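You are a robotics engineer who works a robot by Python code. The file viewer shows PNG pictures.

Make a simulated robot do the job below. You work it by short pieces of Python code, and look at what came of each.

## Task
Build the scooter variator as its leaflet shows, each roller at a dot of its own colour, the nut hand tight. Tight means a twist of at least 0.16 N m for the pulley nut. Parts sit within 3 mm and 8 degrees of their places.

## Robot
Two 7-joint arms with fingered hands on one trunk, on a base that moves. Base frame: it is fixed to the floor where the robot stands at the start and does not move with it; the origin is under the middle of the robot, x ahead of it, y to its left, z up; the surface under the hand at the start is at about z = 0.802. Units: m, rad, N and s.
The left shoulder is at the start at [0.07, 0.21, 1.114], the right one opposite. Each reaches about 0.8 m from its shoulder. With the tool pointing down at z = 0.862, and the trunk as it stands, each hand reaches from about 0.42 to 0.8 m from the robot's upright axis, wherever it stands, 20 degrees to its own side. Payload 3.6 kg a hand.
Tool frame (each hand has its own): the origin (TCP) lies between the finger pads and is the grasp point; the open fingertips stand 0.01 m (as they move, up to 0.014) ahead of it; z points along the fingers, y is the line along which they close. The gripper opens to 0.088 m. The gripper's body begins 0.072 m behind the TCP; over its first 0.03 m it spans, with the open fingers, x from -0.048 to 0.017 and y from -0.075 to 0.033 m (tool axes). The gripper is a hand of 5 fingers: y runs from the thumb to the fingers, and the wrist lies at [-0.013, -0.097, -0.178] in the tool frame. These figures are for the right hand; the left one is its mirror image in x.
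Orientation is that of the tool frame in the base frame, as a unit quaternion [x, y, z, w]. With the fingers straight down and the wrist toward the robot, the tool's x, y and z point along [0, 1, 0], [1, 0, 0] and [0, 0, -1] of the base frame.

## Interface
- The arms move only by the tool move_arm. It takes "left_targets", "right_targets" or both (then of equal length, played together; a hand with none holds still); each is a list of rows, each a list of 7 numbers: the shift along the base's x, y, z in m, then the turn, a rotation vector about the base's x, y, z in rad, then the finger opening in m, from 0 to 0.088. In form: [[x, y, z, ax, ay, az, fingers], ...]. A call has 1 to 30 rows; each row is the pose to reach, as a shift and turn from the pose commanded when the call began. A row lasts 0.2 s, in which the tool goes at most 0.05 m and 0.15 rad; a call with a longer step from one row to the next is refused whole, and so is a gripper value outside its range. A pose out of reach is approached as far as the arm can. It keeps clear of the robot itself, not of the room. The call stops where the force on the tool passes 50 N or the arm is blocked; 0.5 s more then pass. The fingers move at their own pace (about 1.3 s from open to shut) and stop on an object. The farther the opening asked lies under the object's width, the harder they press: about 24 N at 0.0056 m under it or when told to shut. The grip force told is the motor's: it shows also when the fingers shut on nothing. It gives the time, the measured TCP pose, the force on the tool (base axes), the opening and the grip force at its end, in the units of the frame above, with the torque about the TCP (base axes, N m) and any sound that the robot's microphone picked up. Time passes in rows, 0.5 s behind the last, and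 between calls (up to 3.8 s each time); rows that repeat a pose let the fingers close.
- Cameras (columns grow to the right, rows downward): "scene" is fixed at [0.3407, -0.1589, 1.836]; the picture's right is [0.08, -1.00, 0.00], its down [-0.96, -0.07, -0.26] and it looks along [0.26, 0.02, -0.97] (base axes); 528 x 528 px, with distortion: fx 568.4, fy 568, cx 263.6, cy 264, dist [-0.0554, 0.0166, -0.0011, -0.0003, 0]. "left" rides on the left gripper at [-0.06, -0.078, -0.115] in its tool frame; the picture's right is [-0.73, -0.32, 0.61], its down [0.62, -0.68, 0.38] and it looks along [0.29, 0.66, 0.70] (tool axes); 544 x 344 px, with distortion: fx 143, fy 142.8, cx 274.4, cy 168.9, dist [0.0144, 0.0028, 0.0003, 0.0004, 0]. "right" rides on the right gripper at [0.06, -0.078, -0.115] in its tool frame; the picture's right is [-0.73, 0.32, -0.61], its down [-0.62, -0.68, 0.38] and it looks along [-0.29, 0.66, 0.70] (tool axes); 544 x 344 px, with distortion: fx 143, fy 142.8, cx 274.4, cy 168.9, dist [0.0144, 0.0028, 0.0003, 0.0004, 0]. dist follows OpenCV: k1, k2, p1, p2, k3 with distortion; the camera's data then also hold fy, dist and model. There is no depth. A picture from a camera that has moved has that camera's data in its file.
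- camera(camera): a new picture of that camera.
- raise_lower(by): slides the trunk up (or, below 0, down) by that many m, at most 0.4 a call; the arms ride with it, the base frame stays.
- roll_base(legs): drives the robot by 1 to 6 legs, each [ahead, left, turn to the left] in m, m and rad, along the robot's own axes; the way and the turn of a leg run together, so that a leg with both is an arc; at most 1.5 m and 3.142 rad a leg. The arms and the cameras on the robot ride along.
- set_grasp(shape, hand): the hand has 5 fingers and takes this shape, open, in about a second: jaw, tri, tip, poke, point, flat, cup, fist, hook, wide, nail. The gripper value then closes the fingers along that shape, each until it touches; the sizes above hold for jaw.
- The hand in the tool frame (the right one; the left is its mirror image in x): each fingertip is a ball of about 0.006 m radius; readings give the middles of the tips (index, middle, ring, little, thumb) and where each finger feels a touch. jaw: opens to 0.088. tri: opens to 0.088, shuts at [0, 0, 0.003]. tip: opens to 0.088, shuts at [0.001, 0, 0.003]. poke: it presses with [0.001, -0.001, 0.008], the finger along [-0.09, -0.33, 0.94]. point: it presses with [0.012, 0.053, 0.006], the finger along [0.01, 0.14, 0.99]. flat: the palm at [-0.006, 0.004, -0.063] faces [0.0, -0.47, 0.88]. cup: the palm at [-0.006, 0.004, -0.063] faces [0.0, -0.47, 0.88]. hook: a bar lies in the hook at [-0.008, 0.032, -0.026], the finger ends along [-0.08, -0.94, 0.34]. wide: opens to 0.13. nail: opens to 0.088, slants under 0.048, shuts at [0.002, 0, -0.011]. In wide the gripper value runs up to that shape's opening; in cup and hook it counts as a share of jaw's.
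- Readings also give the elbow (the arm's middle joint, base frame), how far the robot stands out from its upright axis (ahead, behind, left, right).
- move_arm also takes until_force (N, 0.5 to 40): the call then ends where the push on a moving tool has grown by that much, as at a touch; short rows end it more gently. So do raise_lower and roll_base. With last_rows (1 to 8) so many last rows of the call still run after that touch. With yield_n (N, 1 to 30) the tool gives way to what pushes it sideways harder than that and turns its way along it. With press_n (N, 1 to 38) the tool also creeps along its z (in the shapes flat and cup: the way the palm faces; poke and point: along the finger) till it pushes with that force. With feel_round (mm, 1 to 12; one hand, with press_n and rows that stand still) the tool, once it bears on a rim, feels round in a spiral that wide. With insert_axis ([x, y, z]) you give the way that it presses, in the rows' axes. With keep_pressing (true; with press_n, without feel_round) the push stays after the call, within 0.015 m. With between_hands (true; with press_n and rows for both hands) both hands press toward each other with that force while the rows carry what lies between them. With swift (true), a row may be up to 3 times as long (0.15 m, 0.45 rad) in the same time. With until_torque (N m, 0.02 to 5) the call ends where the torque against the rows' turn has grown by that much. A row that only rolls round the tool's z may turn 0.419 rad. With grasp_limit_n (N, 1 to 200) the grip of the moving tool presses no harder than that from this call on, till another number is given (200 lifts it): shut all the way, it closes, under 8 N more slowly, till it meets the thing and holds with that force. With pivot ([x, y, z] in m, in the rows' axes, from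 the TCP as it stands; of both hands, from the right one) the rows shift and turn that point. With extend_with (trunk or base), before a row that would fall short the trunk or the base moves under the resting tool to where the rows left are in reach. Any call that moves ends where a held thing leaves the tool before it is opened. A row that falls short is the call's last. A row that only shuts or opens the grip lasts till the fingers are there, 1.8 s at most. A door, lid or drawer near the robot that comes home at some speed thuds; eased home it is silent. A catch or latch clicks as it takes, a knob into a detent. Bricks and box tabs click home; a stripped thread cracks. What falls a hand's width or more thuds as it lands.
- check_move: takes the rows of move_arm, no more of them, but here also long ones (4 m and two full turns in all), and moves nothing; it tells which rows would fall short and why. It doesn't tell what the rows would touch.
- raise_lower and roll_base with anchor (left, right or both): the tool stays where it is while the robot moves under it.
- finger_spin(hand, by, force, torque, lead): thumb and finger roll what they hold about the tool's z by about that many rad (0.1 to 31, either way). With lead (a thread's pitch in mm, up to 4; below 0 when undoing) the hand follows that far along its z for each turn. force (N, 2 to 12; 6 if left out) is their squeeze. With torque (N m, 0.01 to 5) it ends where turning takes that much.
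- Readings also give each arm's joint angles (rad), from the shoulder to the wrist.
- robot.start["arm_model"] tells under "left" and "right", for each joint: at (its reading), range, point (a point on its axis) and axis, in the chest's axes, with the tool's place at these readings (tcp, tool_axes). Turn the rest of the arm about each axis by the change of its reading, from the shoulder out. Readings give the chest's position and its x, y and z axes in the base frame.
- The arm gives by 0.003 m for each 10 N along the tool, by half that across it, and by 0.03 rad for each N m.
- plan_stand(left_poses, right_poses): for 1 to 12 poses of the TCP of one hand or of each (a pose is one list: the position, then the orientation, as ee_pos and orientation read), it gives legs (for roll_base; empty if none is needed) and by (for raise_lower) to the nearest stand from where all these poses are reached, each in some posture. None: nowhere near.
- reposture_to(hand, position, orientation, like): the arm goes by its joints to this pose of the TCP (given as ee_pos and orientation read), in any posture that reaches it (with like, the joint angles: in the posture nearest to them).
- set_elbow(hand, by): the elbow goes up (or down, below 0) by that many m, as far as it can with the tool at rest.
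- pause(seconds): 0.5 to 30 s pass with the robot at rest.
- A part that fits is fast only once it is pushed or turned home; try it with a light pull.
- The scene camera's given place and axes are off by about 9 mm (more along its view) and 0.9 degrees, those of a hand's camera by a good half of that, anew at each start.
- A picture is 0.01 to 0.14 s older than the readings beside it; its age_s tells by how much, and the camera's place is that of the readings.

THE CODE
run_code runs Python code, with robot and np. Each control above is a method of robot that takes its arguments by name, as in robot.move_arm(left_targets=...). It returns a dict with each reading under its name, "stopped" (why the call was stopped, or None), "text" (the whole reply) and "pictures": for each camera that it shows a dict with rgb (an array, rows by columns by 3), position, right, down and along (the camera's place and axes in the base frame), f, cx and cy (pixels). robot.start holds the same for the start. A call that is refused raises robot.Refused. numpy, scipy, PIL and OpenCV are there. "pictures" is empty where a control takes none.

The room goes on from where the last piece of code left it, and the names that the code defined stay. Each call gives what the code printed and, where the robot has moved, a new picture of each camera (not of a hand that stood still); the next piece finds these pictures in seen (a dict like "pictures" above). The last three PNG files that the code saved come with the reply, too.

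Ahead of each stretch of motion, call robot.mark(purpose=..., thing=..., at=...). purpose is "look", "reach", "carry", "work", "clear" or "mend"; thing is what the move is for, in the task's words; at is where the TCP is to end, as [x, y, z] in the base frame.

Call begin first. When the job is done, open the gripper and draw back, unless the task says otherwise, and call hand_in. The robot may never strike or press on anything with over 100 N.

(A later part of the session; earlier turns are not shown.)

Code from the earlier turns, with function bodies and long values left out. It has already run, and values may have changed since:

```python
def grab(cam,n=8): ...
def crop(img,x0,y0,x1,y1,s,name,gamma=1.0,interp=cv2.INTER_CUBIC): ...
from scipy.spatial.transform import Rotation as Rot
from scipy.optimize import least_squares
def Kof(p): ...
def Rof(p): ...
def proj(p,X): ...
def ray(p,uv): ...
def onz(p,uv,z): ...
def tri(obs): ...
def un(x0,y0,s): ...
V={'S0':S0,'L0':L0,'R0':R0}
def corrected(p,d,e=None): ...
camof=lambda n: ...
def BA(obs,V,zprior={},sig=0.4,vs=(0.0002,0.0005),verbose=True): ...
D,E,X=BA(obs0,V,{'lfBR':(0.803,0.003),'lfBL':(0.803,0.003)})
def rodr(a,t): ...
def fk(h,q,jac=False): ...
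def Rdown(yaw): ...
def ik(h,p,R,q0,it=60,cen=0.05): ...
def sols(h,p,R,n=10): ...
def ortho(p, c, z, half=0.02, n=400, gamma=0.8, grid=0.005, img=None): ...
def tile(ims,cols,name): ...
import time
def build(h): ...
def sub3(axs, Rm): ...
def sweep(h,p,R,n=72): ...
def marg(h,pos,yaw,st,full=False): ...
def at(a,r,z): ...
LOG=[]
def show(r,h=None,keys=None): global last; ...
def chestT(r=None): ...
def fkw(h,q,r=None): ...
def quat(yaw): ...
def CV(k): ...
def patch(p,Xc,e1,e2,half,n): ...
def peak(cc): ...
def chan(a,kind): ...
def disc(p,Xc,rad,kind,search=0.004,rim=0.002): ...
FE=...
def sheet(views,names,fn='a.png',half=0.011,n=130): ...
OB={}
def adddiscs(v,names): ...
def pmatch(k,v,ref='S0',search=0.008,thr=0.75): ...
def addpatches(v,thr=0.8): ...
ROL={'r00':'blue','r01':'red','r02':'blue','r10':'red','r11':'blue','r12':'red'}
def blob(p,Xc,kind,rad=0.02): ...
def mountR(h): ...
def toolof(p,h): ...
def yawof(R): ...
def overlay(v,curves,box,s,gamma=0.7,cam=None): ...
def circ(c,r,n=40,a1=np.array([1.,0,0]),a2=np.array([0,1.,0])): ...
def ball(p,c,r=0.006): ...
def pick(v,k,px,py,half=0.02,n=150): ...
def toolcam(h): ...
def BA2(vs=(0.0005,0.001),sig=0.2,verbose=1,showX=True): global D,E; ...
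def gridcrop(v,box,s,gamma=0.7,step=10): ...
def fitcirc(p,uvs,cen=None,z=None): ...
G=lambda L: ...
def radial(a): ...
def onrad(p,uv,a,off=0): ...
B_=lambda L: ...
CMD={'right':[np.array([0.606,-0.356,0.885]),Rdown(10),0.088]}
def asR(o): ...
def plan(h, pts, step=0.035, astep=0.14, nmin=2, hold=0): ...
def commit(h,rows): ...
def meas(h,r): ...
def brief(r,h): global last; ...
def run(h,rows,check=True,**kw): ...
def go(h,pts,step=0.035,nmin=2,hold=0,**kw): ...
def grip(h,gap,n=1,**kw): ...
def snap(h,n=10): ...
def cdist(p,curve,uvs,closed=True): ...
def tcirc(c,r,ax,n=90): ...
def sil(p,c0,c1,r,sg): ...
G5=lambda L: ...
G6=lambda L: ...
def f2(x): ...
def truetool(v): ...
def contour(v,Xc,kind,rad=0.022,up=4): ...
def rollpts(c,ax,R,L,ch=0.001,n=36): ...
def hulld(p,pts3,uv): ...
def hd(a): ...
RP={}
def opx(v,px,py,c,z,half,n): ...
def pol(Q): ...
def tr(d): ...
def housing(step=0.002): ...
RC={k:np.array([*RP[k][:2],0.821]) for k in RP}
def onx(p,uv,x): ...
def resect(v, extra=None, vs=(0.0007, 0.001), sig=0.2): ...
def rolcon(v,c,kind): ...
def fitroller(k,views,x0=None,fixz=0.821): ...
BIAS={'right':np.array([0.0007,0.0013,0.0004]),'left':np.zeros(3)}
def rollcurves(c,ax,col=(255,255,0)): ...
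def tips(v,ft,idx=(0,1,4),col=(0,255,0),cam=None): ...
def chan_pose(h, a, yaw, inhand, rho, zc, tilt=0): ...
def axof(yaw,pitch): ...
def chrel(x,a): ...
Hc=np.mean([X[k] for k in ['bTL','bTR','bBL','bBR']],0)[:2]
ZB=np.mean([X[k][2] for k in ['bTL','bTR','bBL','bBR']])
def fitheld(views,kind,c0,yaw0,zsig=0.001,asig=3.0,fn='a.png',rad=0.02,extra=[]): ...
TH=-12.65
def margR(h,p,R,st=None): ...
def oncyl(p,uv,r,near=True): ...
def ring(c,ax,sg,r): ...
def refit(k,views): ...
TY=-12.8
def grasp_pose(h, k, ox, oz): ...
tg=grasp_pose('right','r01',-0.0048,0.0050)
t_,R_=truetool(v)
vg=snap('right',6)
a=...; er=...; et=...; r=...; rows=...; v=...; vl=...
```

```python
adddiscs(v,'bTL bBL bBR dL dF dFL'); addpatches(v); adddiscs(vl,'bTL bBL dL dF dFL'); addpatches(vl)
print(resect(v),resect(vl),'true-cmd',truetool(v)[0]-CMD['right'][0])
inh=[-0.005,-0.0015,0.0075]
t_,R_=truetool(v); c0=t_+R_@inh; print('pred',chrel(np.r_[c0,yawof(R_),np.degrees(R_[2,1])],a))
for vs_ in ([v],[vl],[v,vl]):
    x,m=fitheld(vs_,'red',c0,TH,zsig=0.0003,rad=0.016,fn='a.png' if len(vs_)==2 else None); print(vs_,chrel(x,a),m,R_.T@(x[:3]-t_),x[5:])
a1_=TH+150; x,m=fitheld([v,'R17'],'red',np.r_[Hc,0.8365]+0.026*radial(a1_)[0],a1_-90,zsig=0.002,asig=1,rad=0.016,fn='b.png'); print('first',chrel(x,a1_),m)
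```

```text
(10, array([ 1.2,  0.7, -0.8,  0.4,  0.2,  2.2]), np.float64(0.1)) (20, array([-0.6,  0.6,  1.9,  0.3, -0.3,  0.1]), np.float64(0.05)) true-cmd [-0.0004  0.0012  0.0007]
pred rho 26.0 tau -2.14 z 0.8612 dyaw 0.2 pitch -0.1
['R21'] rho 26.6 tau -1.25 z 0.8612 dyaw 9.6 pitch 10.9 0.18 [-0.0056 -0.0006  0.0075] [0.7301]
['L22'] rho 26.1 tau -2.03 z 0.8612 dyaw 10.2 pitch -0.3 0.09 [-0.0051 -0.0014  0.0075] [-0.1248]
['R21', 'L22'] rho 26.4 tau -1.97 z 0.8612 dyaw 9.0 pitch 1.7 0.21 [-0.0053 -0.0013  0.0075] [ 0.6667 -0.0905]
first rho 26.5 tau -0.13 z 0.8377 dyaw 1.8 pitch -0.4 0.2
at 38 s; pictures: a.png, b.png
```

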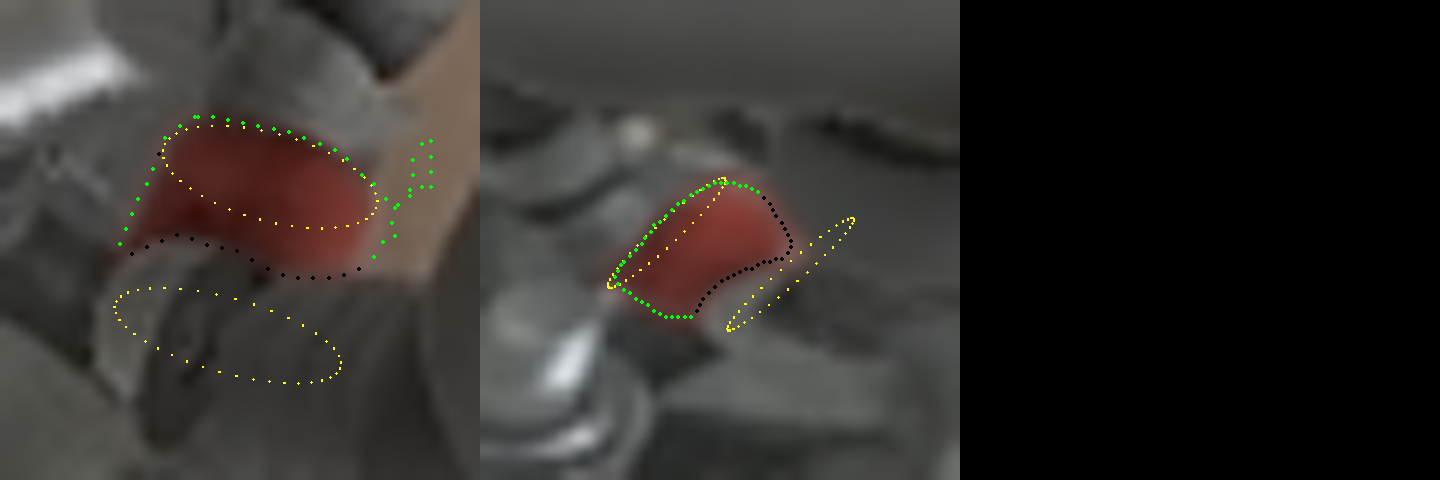

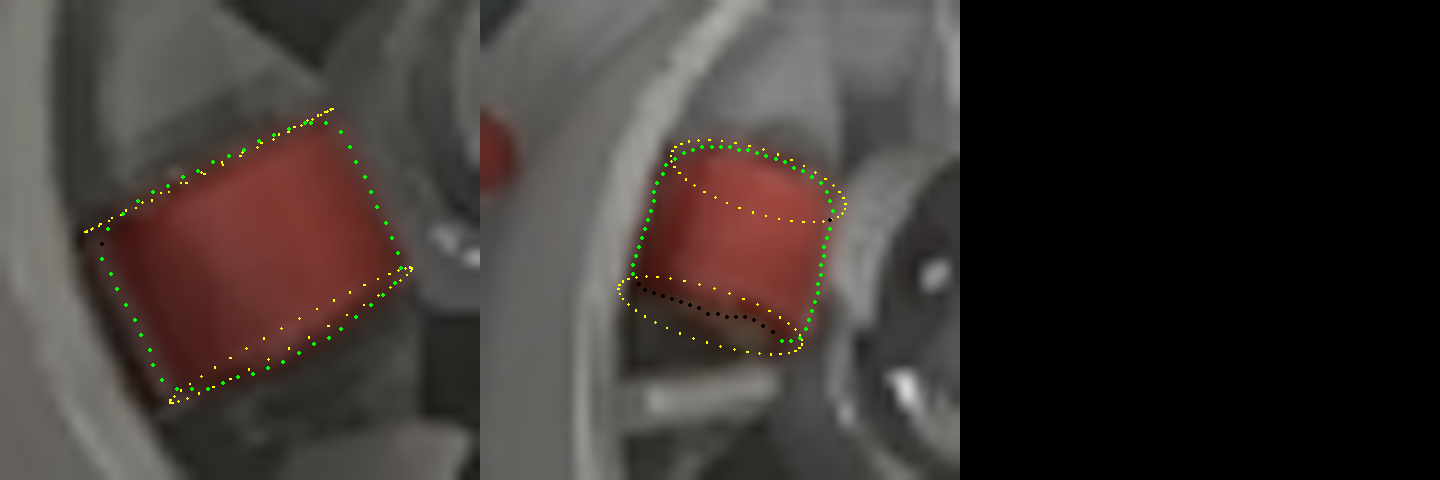

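```python
def adjust(h,c_now,c_tgt,drot,v):
    # move so that the held point c_now (true frame) goes to c_tgt, turning by drot about it
    p0,R0_,g=CMD[h]; b_=c_now-truetool(v)[0]; dR=Rot.from_rotvec(drot).as_matrix()
    return p0+(c_tgt-c_now)+b_-dR@b_,dR@R0_
cn=np.r_[Hc,0.8612]+0.0262*er-0.0019*et
p1,R1_=adjust('right',cn,np.r_[Hc,0.8435]+0.0262*er,[0,0,np.radians(-6)],v)
robot.mark(purpose='carry',thing='red roller into its channel',at=list(p1))
rows=plan('right',[(p1+[0,0,0.010],R1_,0),(p1,R1_,0)],step=0.004)
r=run('right',rows,until_force=2.5); print(r['right_fingertips'])
v=snap('right'); vl=snap('left',12); print(v,vl)
tile([gridcrop(v,(225,160,305,240),9),gridcrop(vl,(400,110,490,190),9)],2,'a.png')
```

```text
t 39.7 stop stopped in row 6 (right hand): the force on the tool changed by as much as was asked; the commanded pose now lies on the row's line, as far along as the tool got | ee [ 0.5973 -0.2182  0.8533] cam [ 0.5973 -0.2182  0.8533] cmd [ 0.598  -0.2187  0.8499] yaw -18.5 z [-0.025 -0.072] F [0.5, 0.3, 0.5] T [-0.01, -0.02, 0.0] gap 0.0099 grip 7.3
   > right_touch: [[0.0006, 0.0065, 0.0029], -, -, -, [0.0007, -0.0086, 0.0016]]
   > right joints allow a turn about the tool's z of: [1.396, -0.698]
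   > stopped in row 6 (right hand): the force on the tool changed by as much as was asked; the commanded pose now lies on the row's line, as far along as the tool got
[[0.001, 0.0088, 0.0024], [-0.0067, -0.0022, -0.0484], [-0.0211, -0.0049, -0.0541], [-0.0305, -0.0049, -0.0576], [-0.0005, -0.0125, 0.0028]]
R23 L24
at 40 s; pictures: scene, right, a.png
```

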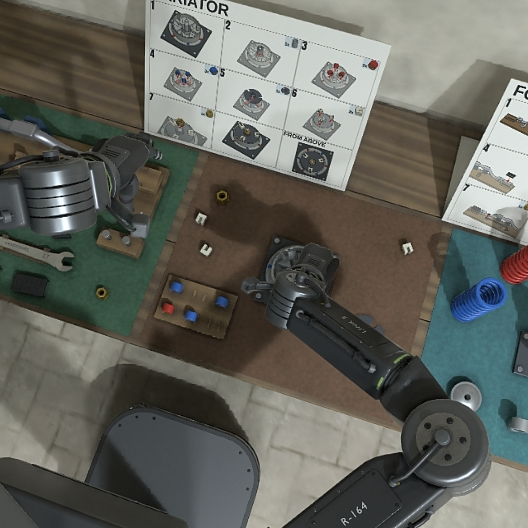

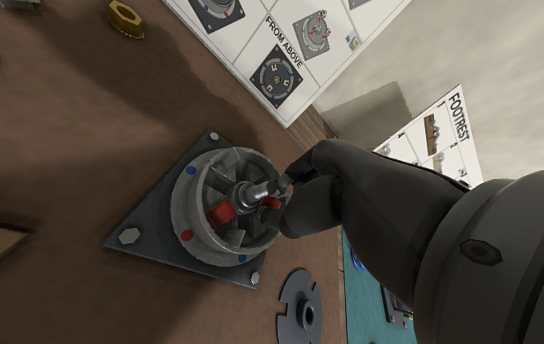

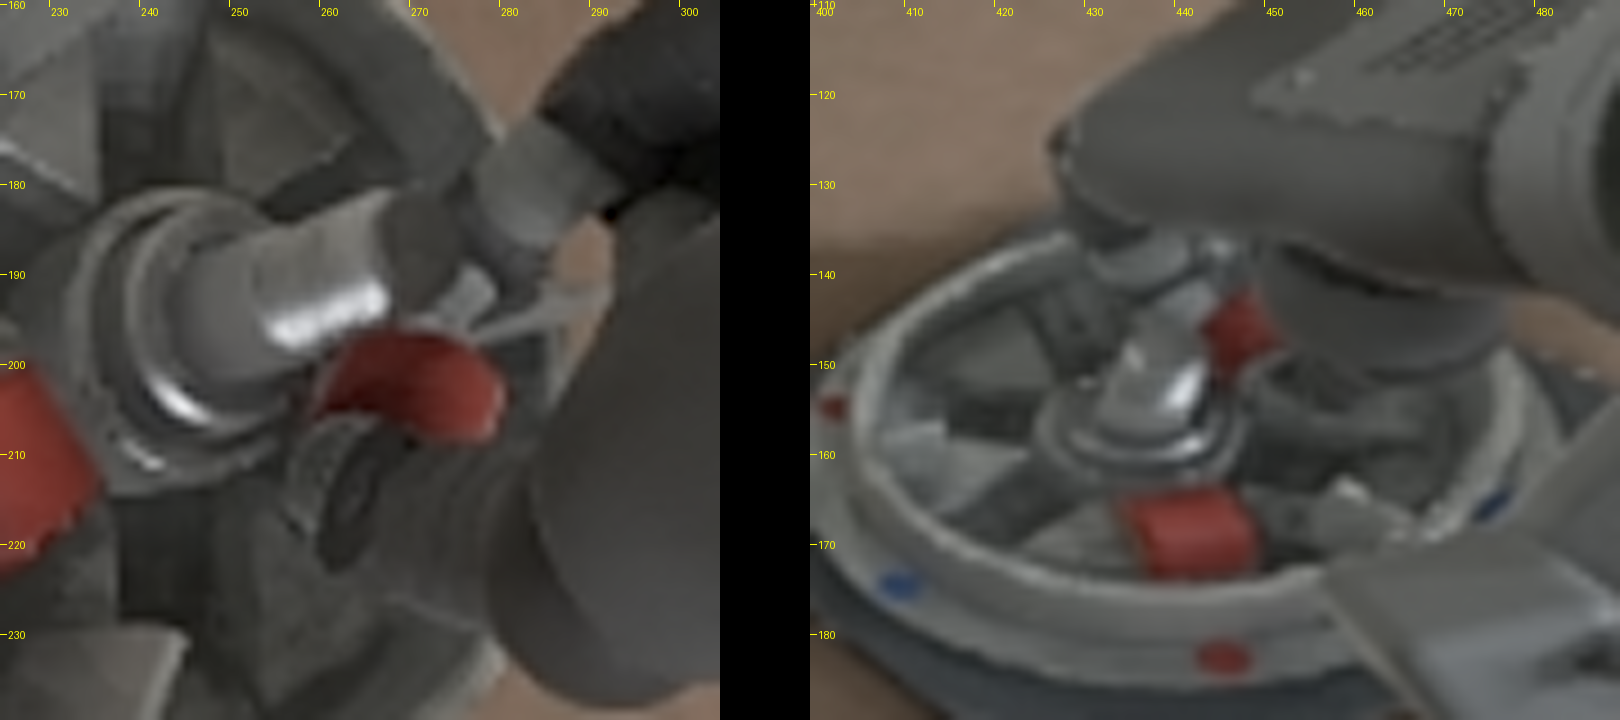

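```python
adddiscs(v,'bTL bBL bBR dL dF dFL'); addpatches(v); adddiscs(vl,'bTL bBL dL dFL'); addpatches(vl)
print(resect(v),resect(vl),'true',truetool(v)[0],'cmd',CMD['right'][0])
t_,R_=truetool(v); c0=t_+R_@inh; print('pred',chrel(np.r_[c0,yawof(R_),np.degrees(R_[2,1])],a))
for i in (0,4):
    q=t_+R_@np.array(r['right_fingertips'][i]); print('tip',i,chrel(np.r_[q,0,0],a))
for vs_ in ([v],[v,vl]):
    x,m=fitheld(vs_,'red',c0,TH,zsig=0.0005,rad=0.016,asig=5,fn='a.png' if len(vs_)==2 else None); print(vs_,chrel(x,a),m,R_.T@(x[:3]-t_),x[5:])
overlay(v,housing(0.001)+rollcurves(c0,hd(TH),(0,255,255))+tips(v,r['right_fingertips'],(0,4)),(248,175,298,225),22,0.55).save('b.png')
tile([crop(V[k]['f32'],250,183,290,223,12,None,0.55) for k in ['R19','R21',v]],3,'c.png')
```

```text
(8, array([ 0.4,  0.4, -0.2,  0.5,  0.6,  0.3]), np.float64(0.25)) (19, array([-0.6,  0.7,  1.8,  0.3, -0.3,  0.1]), np.float64(0.05)) true [ 0.599  -0.2177  0.8526] cmd [ 0.598  -0.2187  0.8499]
pred rho 26.0 tau 1.18 z 0.8455 dyaw -5.8 pitch -0.1
tip 0 rho 20.7 tau 12.07 z 0.8501 dyaw 12.6 pitch 0.0
tip 4 rho 20.1 tau -9.27 z 0.8499 dyaw 12.6 pitch 0.0
['R23'] rho 27.1 tau 1.57 z 0.8455 dyaw 3.1 pitch -0.8 0.15 [-0.0061 -0.001   0.0076] [0.381]
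['R23', 'L24'] rho 26.9 tau 1.35 z 0.8457 dyaw 2.4 pitch -1.3 0.17 [-0.006  -0.0012  0.0074] [ 0.4178 -0.1829]
at 40 s; pictures: a.png, b.png, c.png
```

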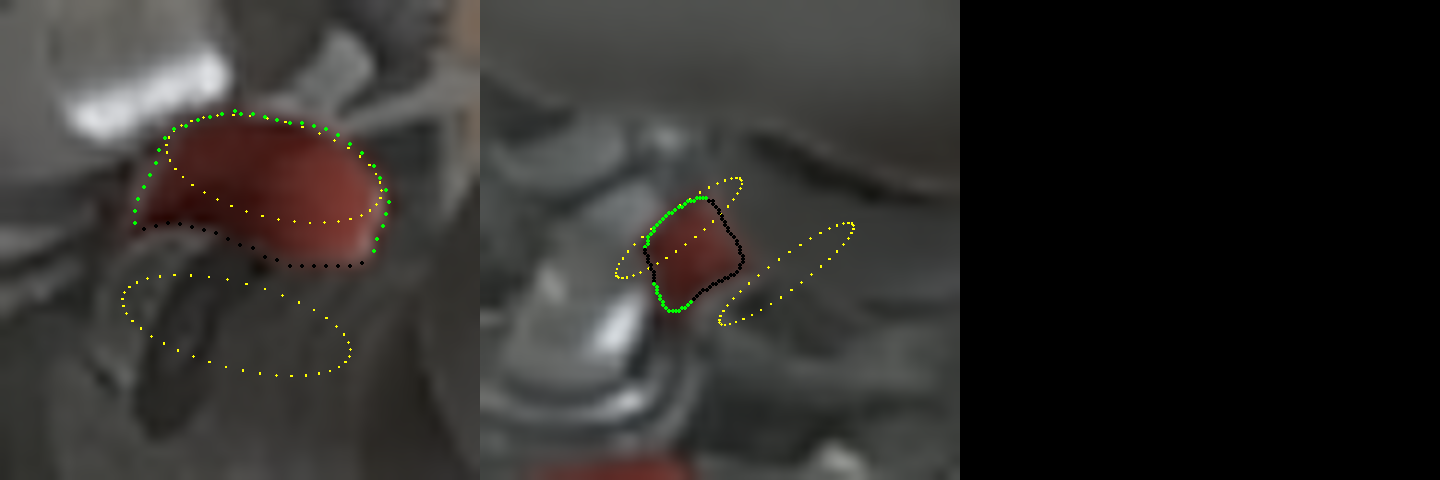

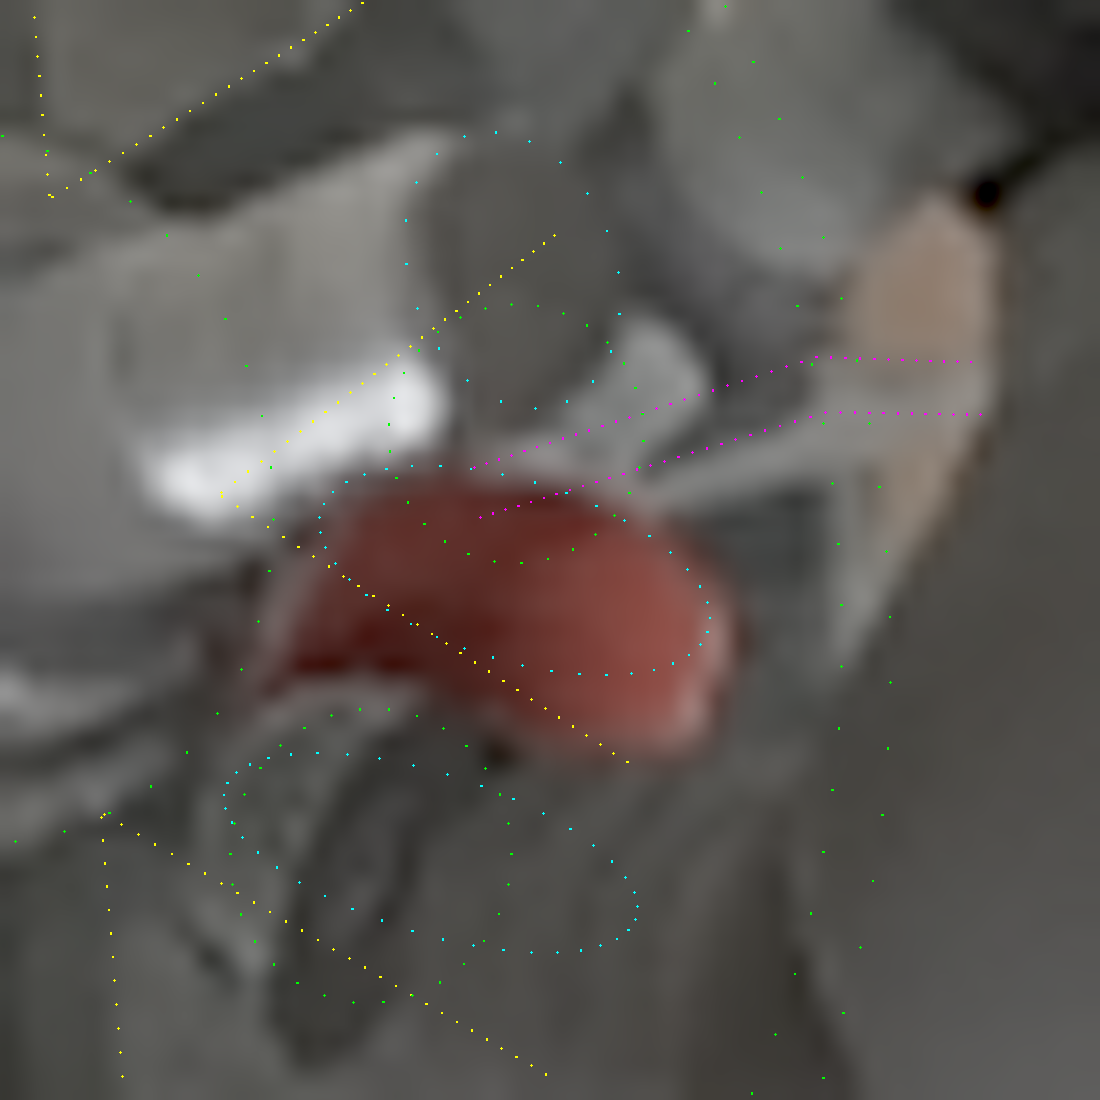

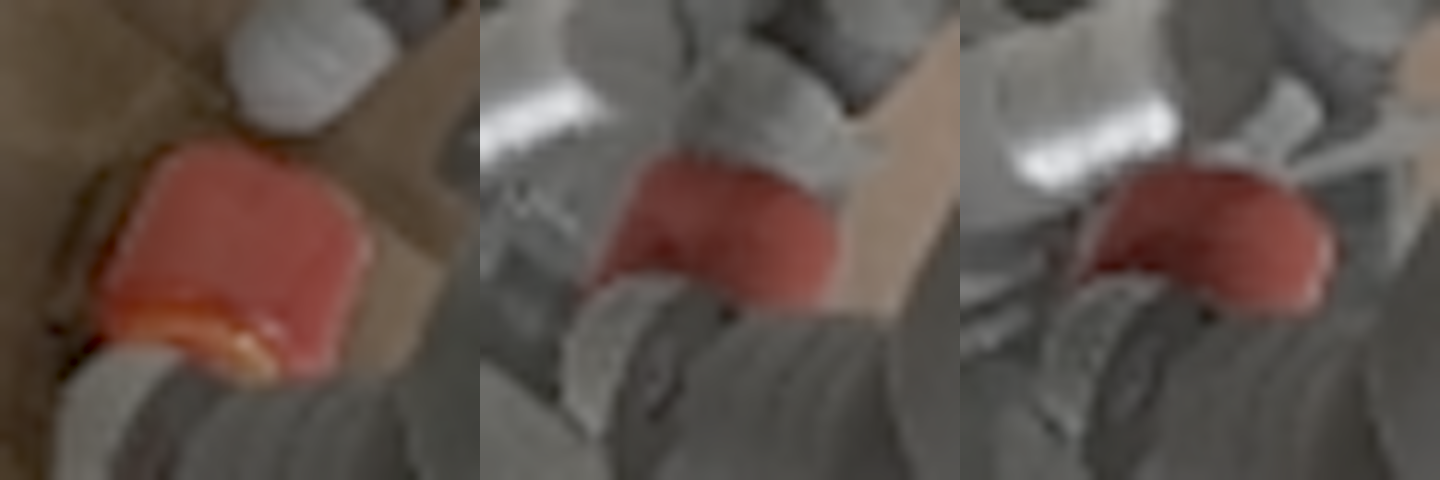

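```python
def resid(v):
    q=CV(v); return {k:tuple((proj(q,X[k])[0]-OB[k][v]).round(2).tolist()) for k in OB if v in OB[k] and not k.startswith('lf')}
print(resid('R21')); print(resid('R23'))
sheet(['R21','R23'],list(FE)[:9],'c.png',n=170)
```

```text
{'bTL': (-0.09, -0.1), 'bBL': (-0.14, 0.25), 'bBR': (-0.06, -0.14), 'dL': (0.1, 0.12), 'dF': (0.12, -0.12), 'dFL': (0.09, -0.09)}
{'bTL': (-0.05, -0.02), 'bBL': (-0.35, 0.42), 'bBR': (0.01, -0.11), 'dL': (0.2, 0.01), 'dF': (0.15, -0.78), 'dFL': (-0.01, -0.08)}
at 40 s; pictures: c.png
```

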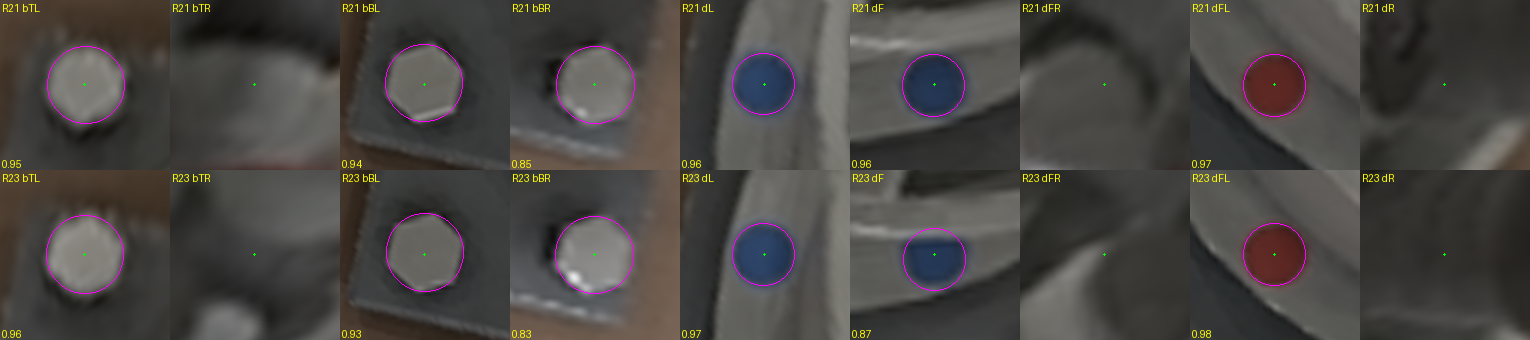

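```python
OB['dF'].pop('R23'); print(resect('R23')); t_,R_=truetool('R23'); print(chrel(np.r_[t_+R_@[-0.006,-0.0013,0.0074],0,0],a))
CMD['right'][0][2]=0.8525
p0,R0_,_=CMD['right']; d=-0.0012*et-0.0005*er
robot.mark(purpose='carry',thing='red roller into its channel',at=list(p0+d+[0,0,-0.003]))
r=run('right',[[*d[:2],0.0003,0,0,0,0],[*d[:2],-0.001,0,0,0,0],[*d[:2],-0.0025,0,0,0,0],[*d[:2],-0.0035,0,0,0,0]],until_force=2.5); print(r['right_fingertips'])
v=snap('right'); adddiscs(v,'bTL bBL bBR dL dFL'); addpatches(v); print(resect(v)); t_,R_=truetool(v); print(t_,chrel(np.r_[t_+R_@[-0.006,-0.0013,0.0074],0,0],a))
tile([crop(V[k]['f32'],250,183,290,223,12,None,0.55) for k in ['R21','R23',v]],3,'c.png')
```

```text
(7, array([ 0.4,  0.4, -0.1,  0.5,  0.5,  0.1]), np.float64(0.15))
rho 27.0 tau 1.20 z 0.8457 dyaw 12.6 pitch 0.0
t 40.9 stop None | ee [ 0.5971 -0.2177  0.8493] cam [ 0.5971 -0.2177  0.8493] cmd [ 0.597 -0.218  0.849] yaw -18.6 z [-0.026 -0.07 ] F [-1.3, -0.5, 0.1] T [-0.03, 0.02, 0.0] gap 0.0098 grip 7.2
   > right_touch: [[0.0018, 0.006, 0.0028], -, -, -, [-0.0003, -0.0091, 0.0016]]
   > right joints allow a turn about the tool's z of: [1.396, -0.698]
[[0.001, 0.0088, 0.0024], [-0.0067, -0.0022, -0.0484], [-0.0211, -0.0049, -0.0541], [-0.0305, -0.0049, -0.0576], [-0.0005, -0.0125, 0.0028]]
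(7, array([ 1.3,  0.1,  1.3,  0.2, -0.3,  0.3]), np.float64(0.17))
[ 0.5974 -0.2174  0.8488] rho 27.0 tau -0.36 z 0.8419 dyaw 12.6 pitch 0.0
at 41 s; pictures: scene, right, c.png
```

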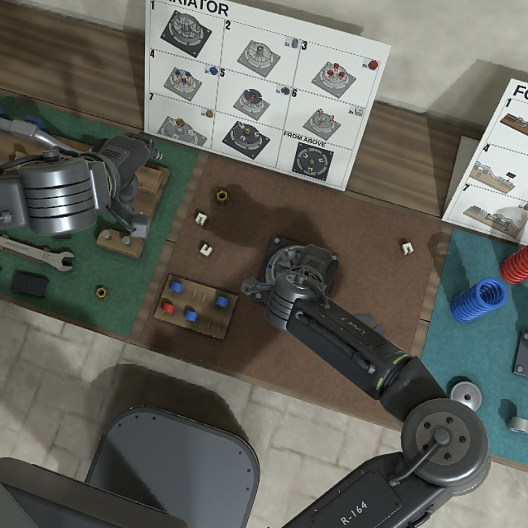

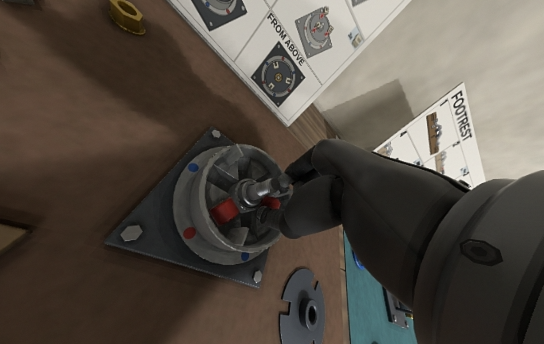

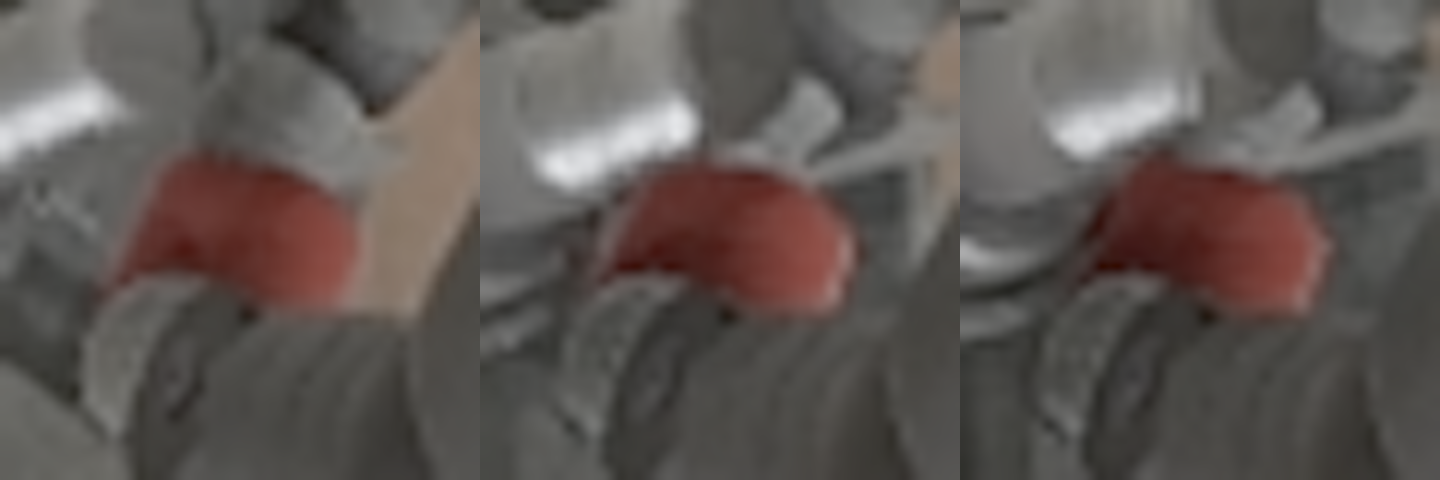

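```python
tl=[truetool(k) for k in ['L1','L6','L10','L14','L16','L18','L22','L24']]
print(np.mean([t[0] for t in tl],0),np.std([t[0] for t in tl],0),np.mean([yawof(t[1]) for t in tl]),np.mean([t[1][:,2] for t in tl],0))
print(np.mean([q['left_ee_pos'] for q in LOG],0),np.mean([q['right_ee_pos'] for q in LOG[:1]],0))
CMD['left']=[np.mean([q['left_ee_pos'] for q in LOG],0),Rdown(-13.1),0.088]
robot.mark(purpose='clear',thing='red roller',at=list(CMD['right'][0]+[0,0,0.045]))
p0,R0_,_=CMD['right']; CMD['right'][2]=0.016
rest=plan('right',[(p0+[0,0,0.02],R0_,0.016),(p0+[-0.002,-0.012,0.048],-12,0.02),(np.array([0.575,-0.30,0.915]),5,0.025),(np.array([0.565,-0.355,0.91]),15,0.025)],step=0.03)
r=run('right',np.r_[[[0,0,0,0,0,0,0.016]],rest])
v=snap('right'); print(v); gridcrop(v,(40,30,230,170),7).save('a.png')
tg=grasp_pose('left','r10',0.0048,0.0050)
rows=plan('left',[(np.array([0.54,0.03,0.93]),TY,0.045),(tg+[0,0,0.03],TY,0.028)],step=0.04,hold=1); print(len(rows),robot.check_move(left_targets=rows.tolist())['text'][:400])
```

```text
[0.6258 0.0324 1.1269] [0.0004 0.0003 0.0002] -13.02405603392487 [-0.0029  0.003  -1.    ]
[0.6266 0.0314 1.1269] [ 0.4405 -0.3756  1.0781]
t 44.0 stop None | ee [ 0.5646 -0.3546  0.9088] cam [ 0.5646 -0.3546  0.9088] cmd [ 0.565 -0.355  0.91 ] yaw 14.8 z [ 0.002 -0.001] F [0.2, -0.1, 0.0] T [0.05, 0.0, -0.02] gap 0.0239 grip 0.1
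   > right joints allow a turn about the tool's z of: [2.094, -1.222]
R26
9 every row is in reach
left fingertips at the last pose, as now bent (base frame): [[0.563, 0.011, 0.858], [0.567, 0.025, 0.857], [0.57, 0.038, 0.86], [0.571, 0.051, 0.876], [0.468, 0.038, 0.859]]
at 44 s; pictures: scene, right, a.png
```

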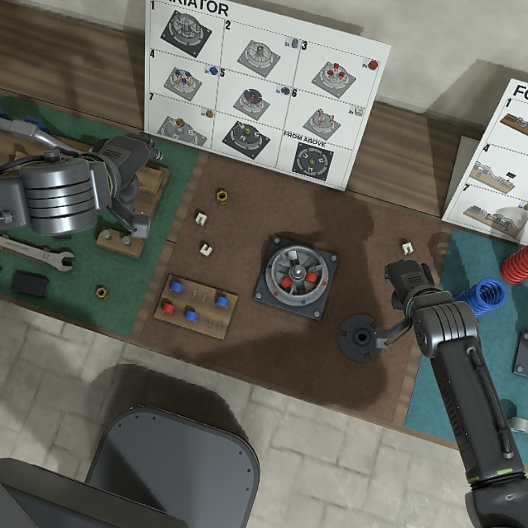

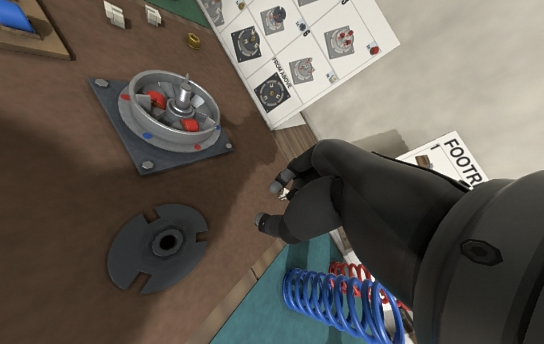

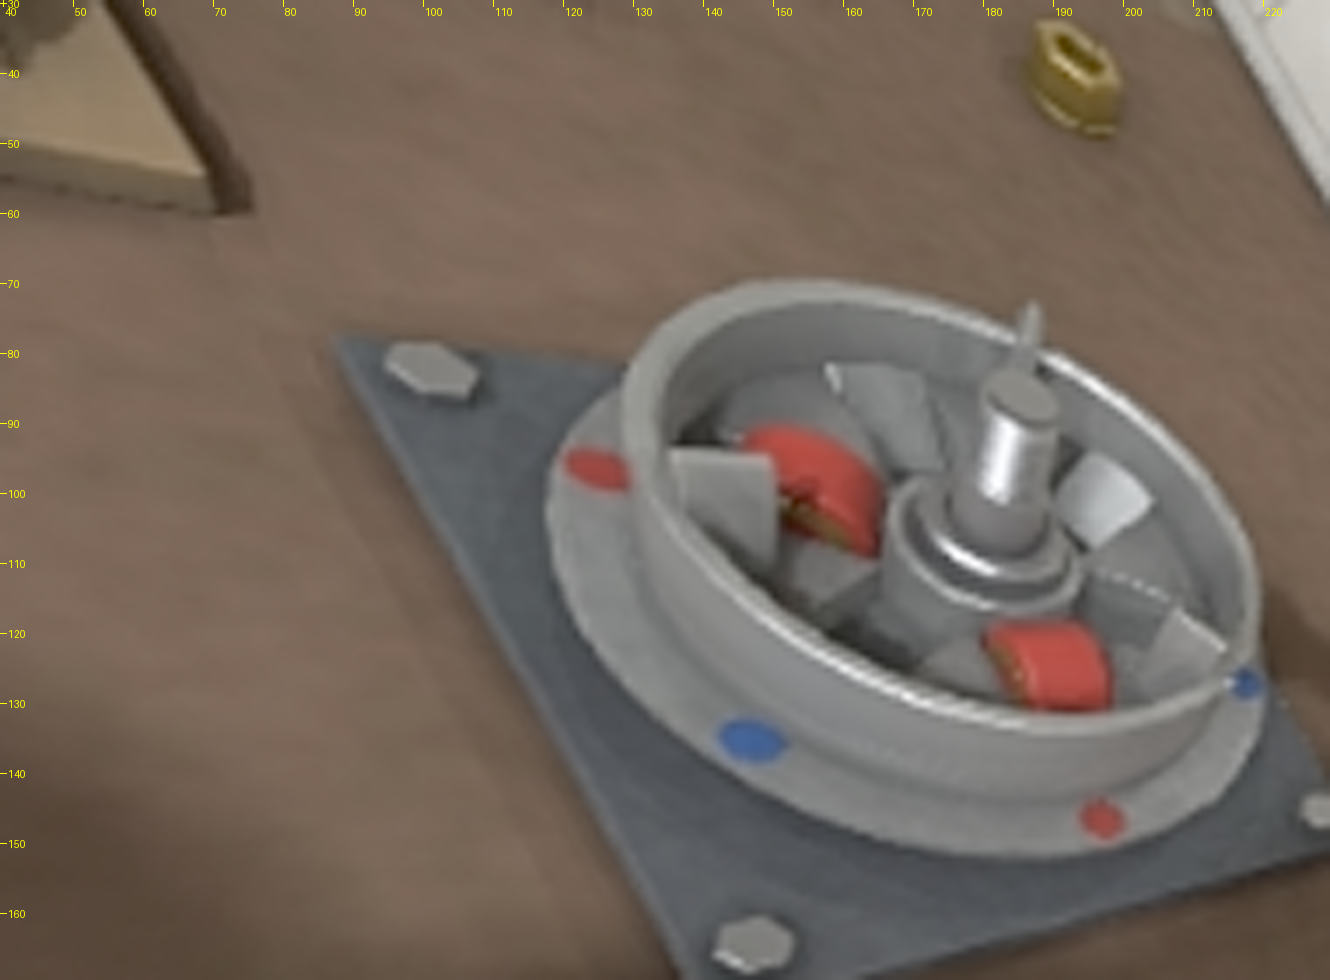

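```python
adddiscs('R26','bBL bBR bTR dF dR'); addpatches('R26'); print(resect('R26'),truetool('R26')[0]-CMD['right'][0])
BIAS['left']=np.array([-0.0008,0.001,0])
tg=grasp_pose('left','r10',0.0048,0.0050)
robot.mark(purpose='reach',thing='red roller',at=list(tg))
r=robot.set_grasp(shape='tip',hand='left'); brief(r,'left')
rows=plan('left',[(np.array([0.54,0.03,0.93]),TY,0.045),(tg+[0,0,0.028],TY,0.026)],step=0.035,hold=1)
r=run('left',rows); print(r['left_fingertips'],r['left_joint angles'])
v=snap('left'); print(v)
overlay(v,tips(v,r['left_fingertips'],(0,4))+sum([rollcurves(np.r_[RC[k][:2],0.821],hd(TY)) for k in ['r00','r11','r10','r02']],[]),(240,130,400,260),8,0.6).save('a.png')
sheet([v],list(FE),'c.png')
```

```text
(13, array([-0.1,  0.9, -0.2,  0. ,  0.7,  0.3]), np.float64(0.08)) [ 0.0005  0.0007 -0.0015]
t 44.9 stop None | ee [0.6277 0.0318 1.1266] cam [0.6277 0.0318 1.1266] cmd [0.6266 0.0314 1.1269] yaw -12.9 z [-0.001  0.002] F [-1.0, 0.1, -0.1] T [-0.02, 0.0, -0.02] gap 0.0859 grip 0.1
t 48.2 stop None | ee [0.518  0.0247 0.8586] cam [0.518  0.0247 0.8586] cmd [0.518  0.0249 0.857 ] yaw -12.9 z [-0.001  0.002] F [0.5, -0.8, 0.6] T [-0.03, 0.02, -0.03] gap 0.0252 grip 0.1
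   > left joints allow a turn about the tool's z of: [1.047, -1.745]
[[-0.0004, 0.0192, 0.0021], [0.0076, -0.0026, -0.0391], [0.0216, -0.0064, -0.0464], [0.0313, -0.0063, -0.0519], [0.0, -0.0199, 0.0034]] [1.937, 0.337, -2.225, 2.269, 0.85, -1.23, 2.154]
L27
at 48 s; pictures: scene, left, a.png, c.png
```

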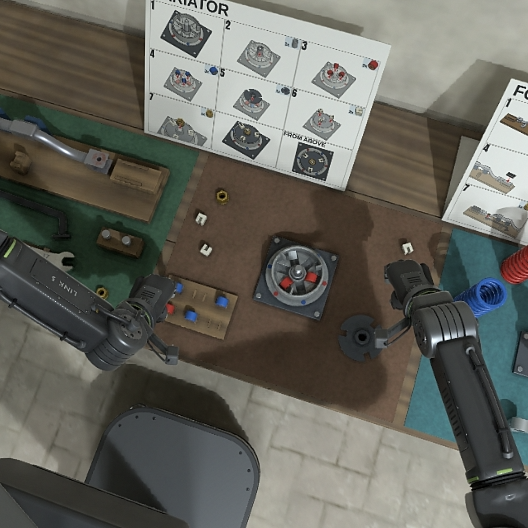

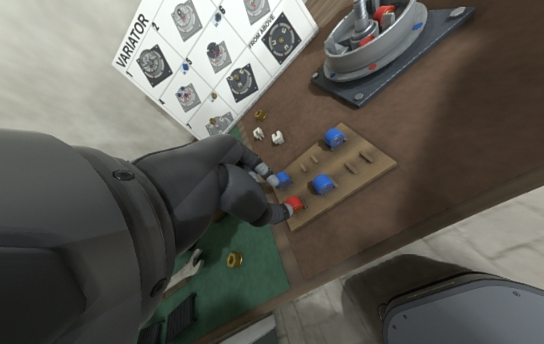

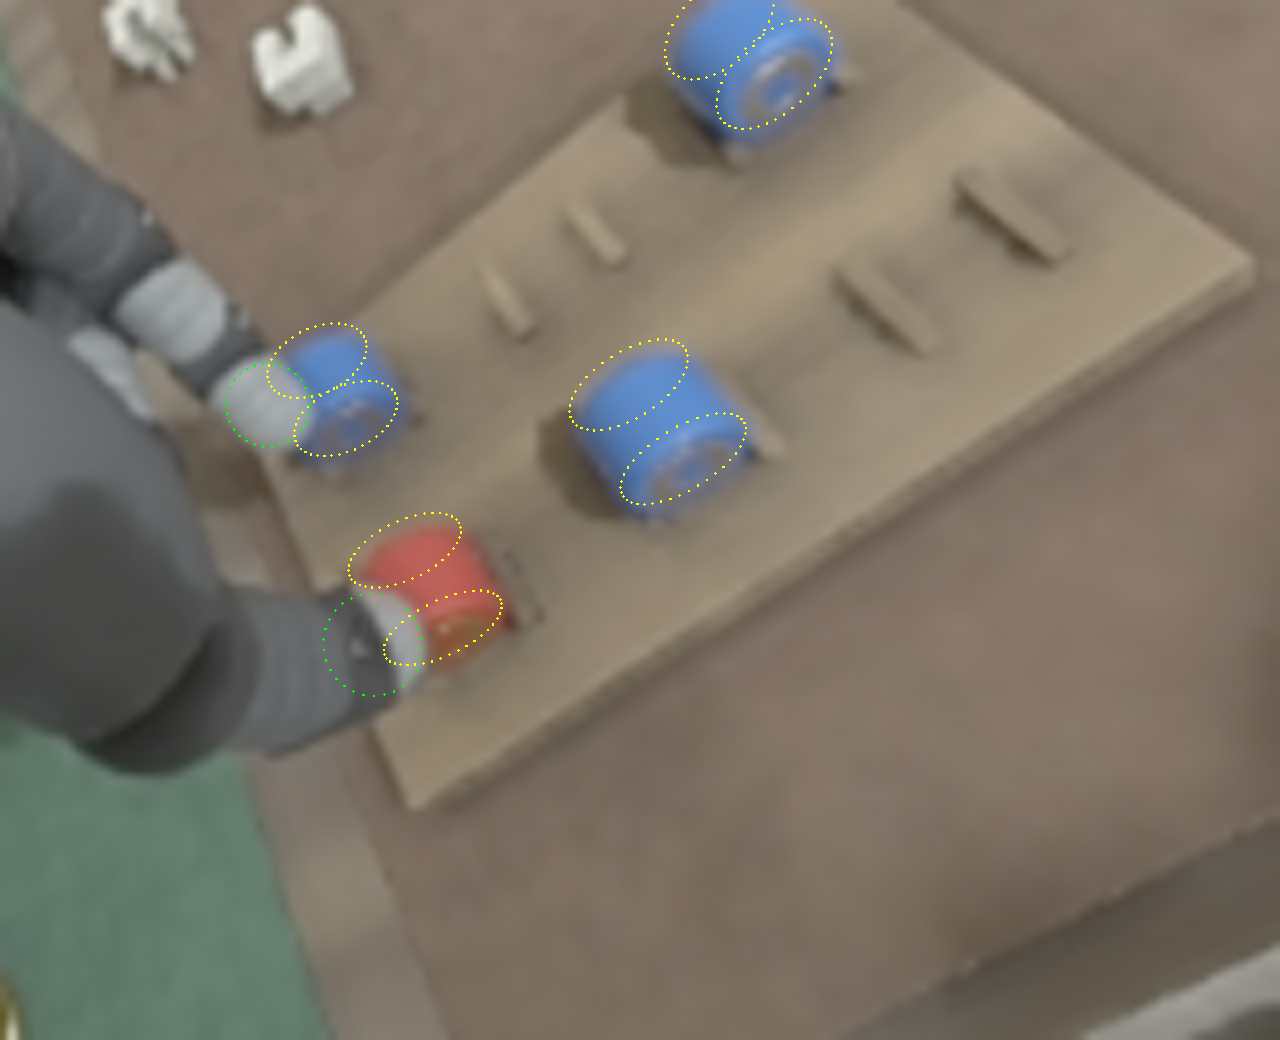

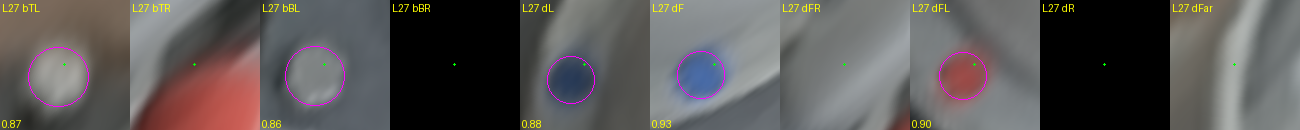

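```python
adddiscs(v,'bTL bBL dL dF dFL'); print(addpatches(v))
for k in ['L10','L14','L16','L18','L22','L24','R12','R15','R20']:
    for o in OB.values(): o.pop(k,None)
t=time.time(); BA2(vs=(0.0008,0.001),showX=False); print(time.time()-t)
def rehc():
    global Hc,ZB
    Hn=np.mean([X[k] for k in ['bTL','bTR','bBL','bBR']],0); print('Hc',Hn,'was',Hc,ZB); Hc=Hn[:2]; ZB=Hn[2]
rehc()
print('true-cmd',truetool(v)[0]-CMD['left'][0])
for k in ['r00','r02','r10','r11']:
    o=refit(k,['S0','L1','R8','R9','R13','R17','R19']); print(k,RC[k],o[0],fitroller(k,[v])[0]); RC[k]=o[0][:3]
overlay(v,tips(v,r['left_fingertips'],(0,4))+sum([rollcurves(np.r_[RC[k][:2],0.821],hd(TY)) for k in ['r00','r11','r10','r02']],[]),(250,130,360,230),10,0.6).save('a.png')
```

```text
['lf0', 'lf3', 'lf4', 'lf6', 'lf7', 'lf8', 'lf12', 'lf13', 'lf15']
scene [  0.1   3.7  -3.1   7.8  -2.9 -14.7] +- [2.1 3.  1.7 2.8 2.  1.6]
left [-3.3  2.9 -2.6  2.1  6.7 -3.9] +- [0.6 0.6 1.  1.7 1.6 1.3]
right [ 2.  -4.4  7.9 -5.8  7.5 -0.3] +- [0.5 0.5 0.7 1.4 1.2 1.3]
odo [ 0.001   0.0004 -0.0003] cost 87.68785197627288
R13 15 rms 0.1 [ 0.4 -0.9 -0.2 -0.2  0.2 -0.6] {}
R17 12 rms 0.09 [ 0.2  0.6 -0.1  0.2 -1.   0.6] {}
R19 10 rms 0.03 [-0.8 -1.  -0.4  0.1  0.4 -0.7] {}
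R21 10 rms 0.06 [ 1.   0.7 -0.8  0.1  0.   1.9] {}
R23 7 rms 0.06 [ 0.2  0.4 -0.1  0.2  0.4 -0.1] {}
R25 7 rms 0.08 [ 1.2  0.   1.3  0.  -0.5  0.1] {}
R26 13 rms 0.05 [-0.3  0.7 -0.3 -0.   0.2  0.1] {}
L27 14 rms 0.07 [ 0.6 -0.3  0.8 -0.3  0.5  0.5] {}
30.48077130317688
Hc [ 0.6003 -0.1972  0.8136] was [ 0.6003 -0.1969] 0.8137750535101361
true-cmd [-0.0004  0.0014  0.0021]
r00 [0.5586 0.0205 0.8211] [  0.5586   0.0206   0.8207 -12.3645  -0.023 ] [  0.561    0.0185   0.821  -12.923 ]
r02 [ 0.5392 -0.0653  0.821 ] [  0.5393  -0.0653   0.8204 -12.3018  -0.0389] [  0.5388  -0.0651   0.821  -12.8545]
r10 [0.5178 0.0308 0.8211] [  0.5178   0.0313   0.8205 -14.5696   0.1594] [  0.5173   0.0298   0.821  -20.0596]
r11 [ 0.5079 -0.0118  0.821 ] [  0.5079  -0.0119   0.8206 -12.0886  -0.0221] [  0.5087  -0.0121   0.821  -12.9084]
at 48 s; pictures: a.png
```

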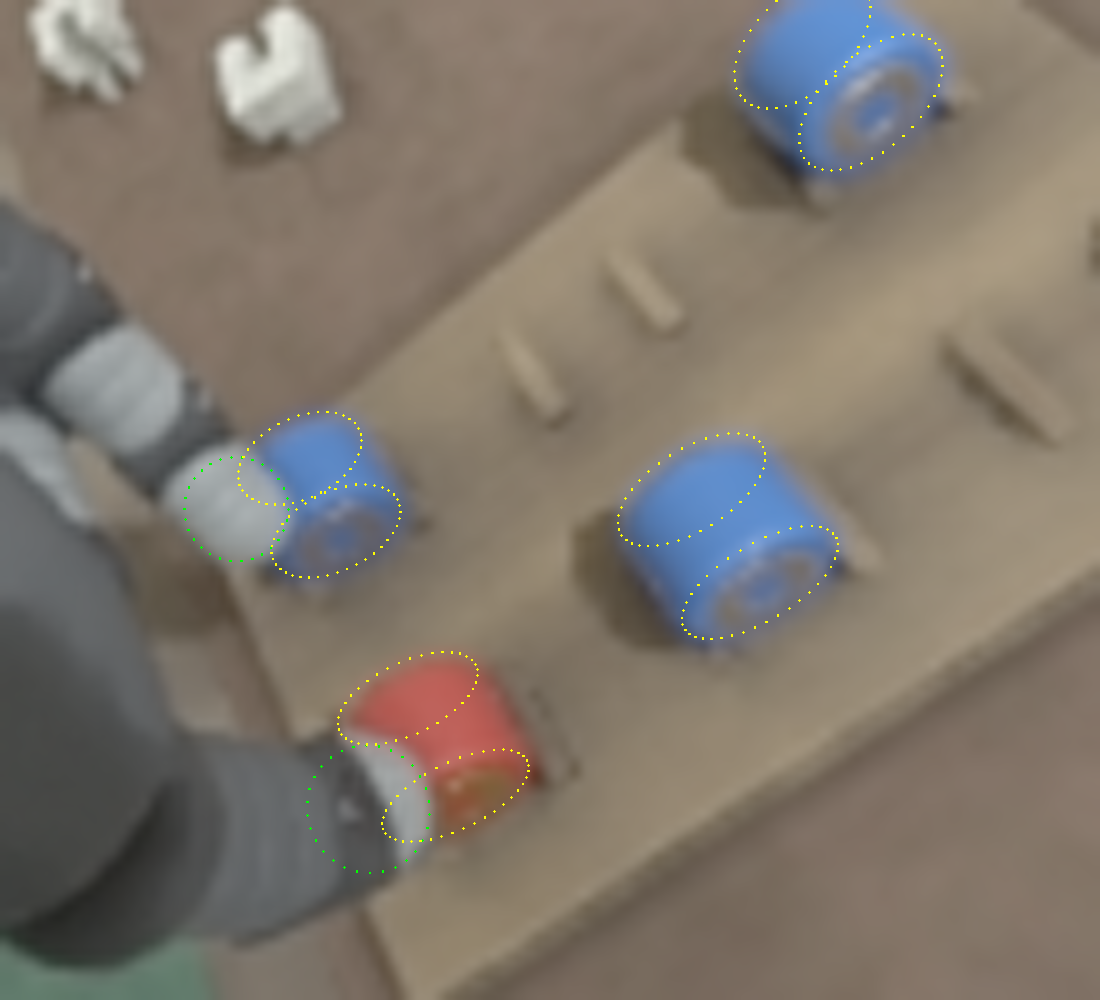

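```python
BIAS['left']=np.array([-0.0004,0.0013,0.0018]); RZ0=0.8206
def grasp_pose(h,k,ox,oz):
    c=np.r_[RC[k][:2],RZ0]; return c-ox*hd(TY+90)+[0,0,oz+0.003]+0.0005*hd(TY)-BIAS[h]
RC['r10'][:2]=[0.5177,0.0307]
tg=grasp_pose('left','r10',0.0048,0.0050)
robot.mark(purpose='reach',thing='red roller',at=list(tg))
r=go('left',[(tg,TY,0.023)],step=0.012,hold=1); print(r['left_fingertips'])
v=snap('left'); print(v); adddiscs(v,'bTL bBL dL dFL'); addpatches(v); print(resect(v),truetool(v)[0]-CMD['left'][0])
t_,R_=truetool(v); print('roller in tool',R_.T@(np.r_[RC['r10'][:2],RZ0]-t_))
overlay(v,tips(v,r['left_fingertips'],(0,4))+sum([rollcurves(np.r_[RC[k][:2],RZ0],hd(TY)) for k in ['r00','r11','r10','r02']],[]),(250,130,360,230),10,0.6).save('a.png')
```

```text
t 49.3 stop None | ee [0.5168 0.0251 0.8276] cam [0.5168 0.0251 0.8276] cmd [0.5175 0.0246 0.8268] yaw -12.9 z [-0.001  0.002] F [-0.3, -0.6, -0.5] T [-0.02, 0.0, -0.07] gap 0.0235 grip 0.1
   > left joints allow a turn about the tool's z of: [1.222, -1.745]
[[-0.0011, 0.0182, 0.0033], [0.0076, -0.0026, -0.0391], [0.0216, -0.0064, -0.0464], [0.0313, -0.0063, -0.0519], [-0.0003, -0.0187, 0.0034]]
L28
(9, array([ 0.5, -0.5,  2. , -0.5,  0.1,  0.1]), np.float64(0.06)) [-0.0007  0.0019  0.0017]
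roller in tool [ 0.0042 -0.0001  0.0079]
at 49 s; pictures: scene, left, a.png
```

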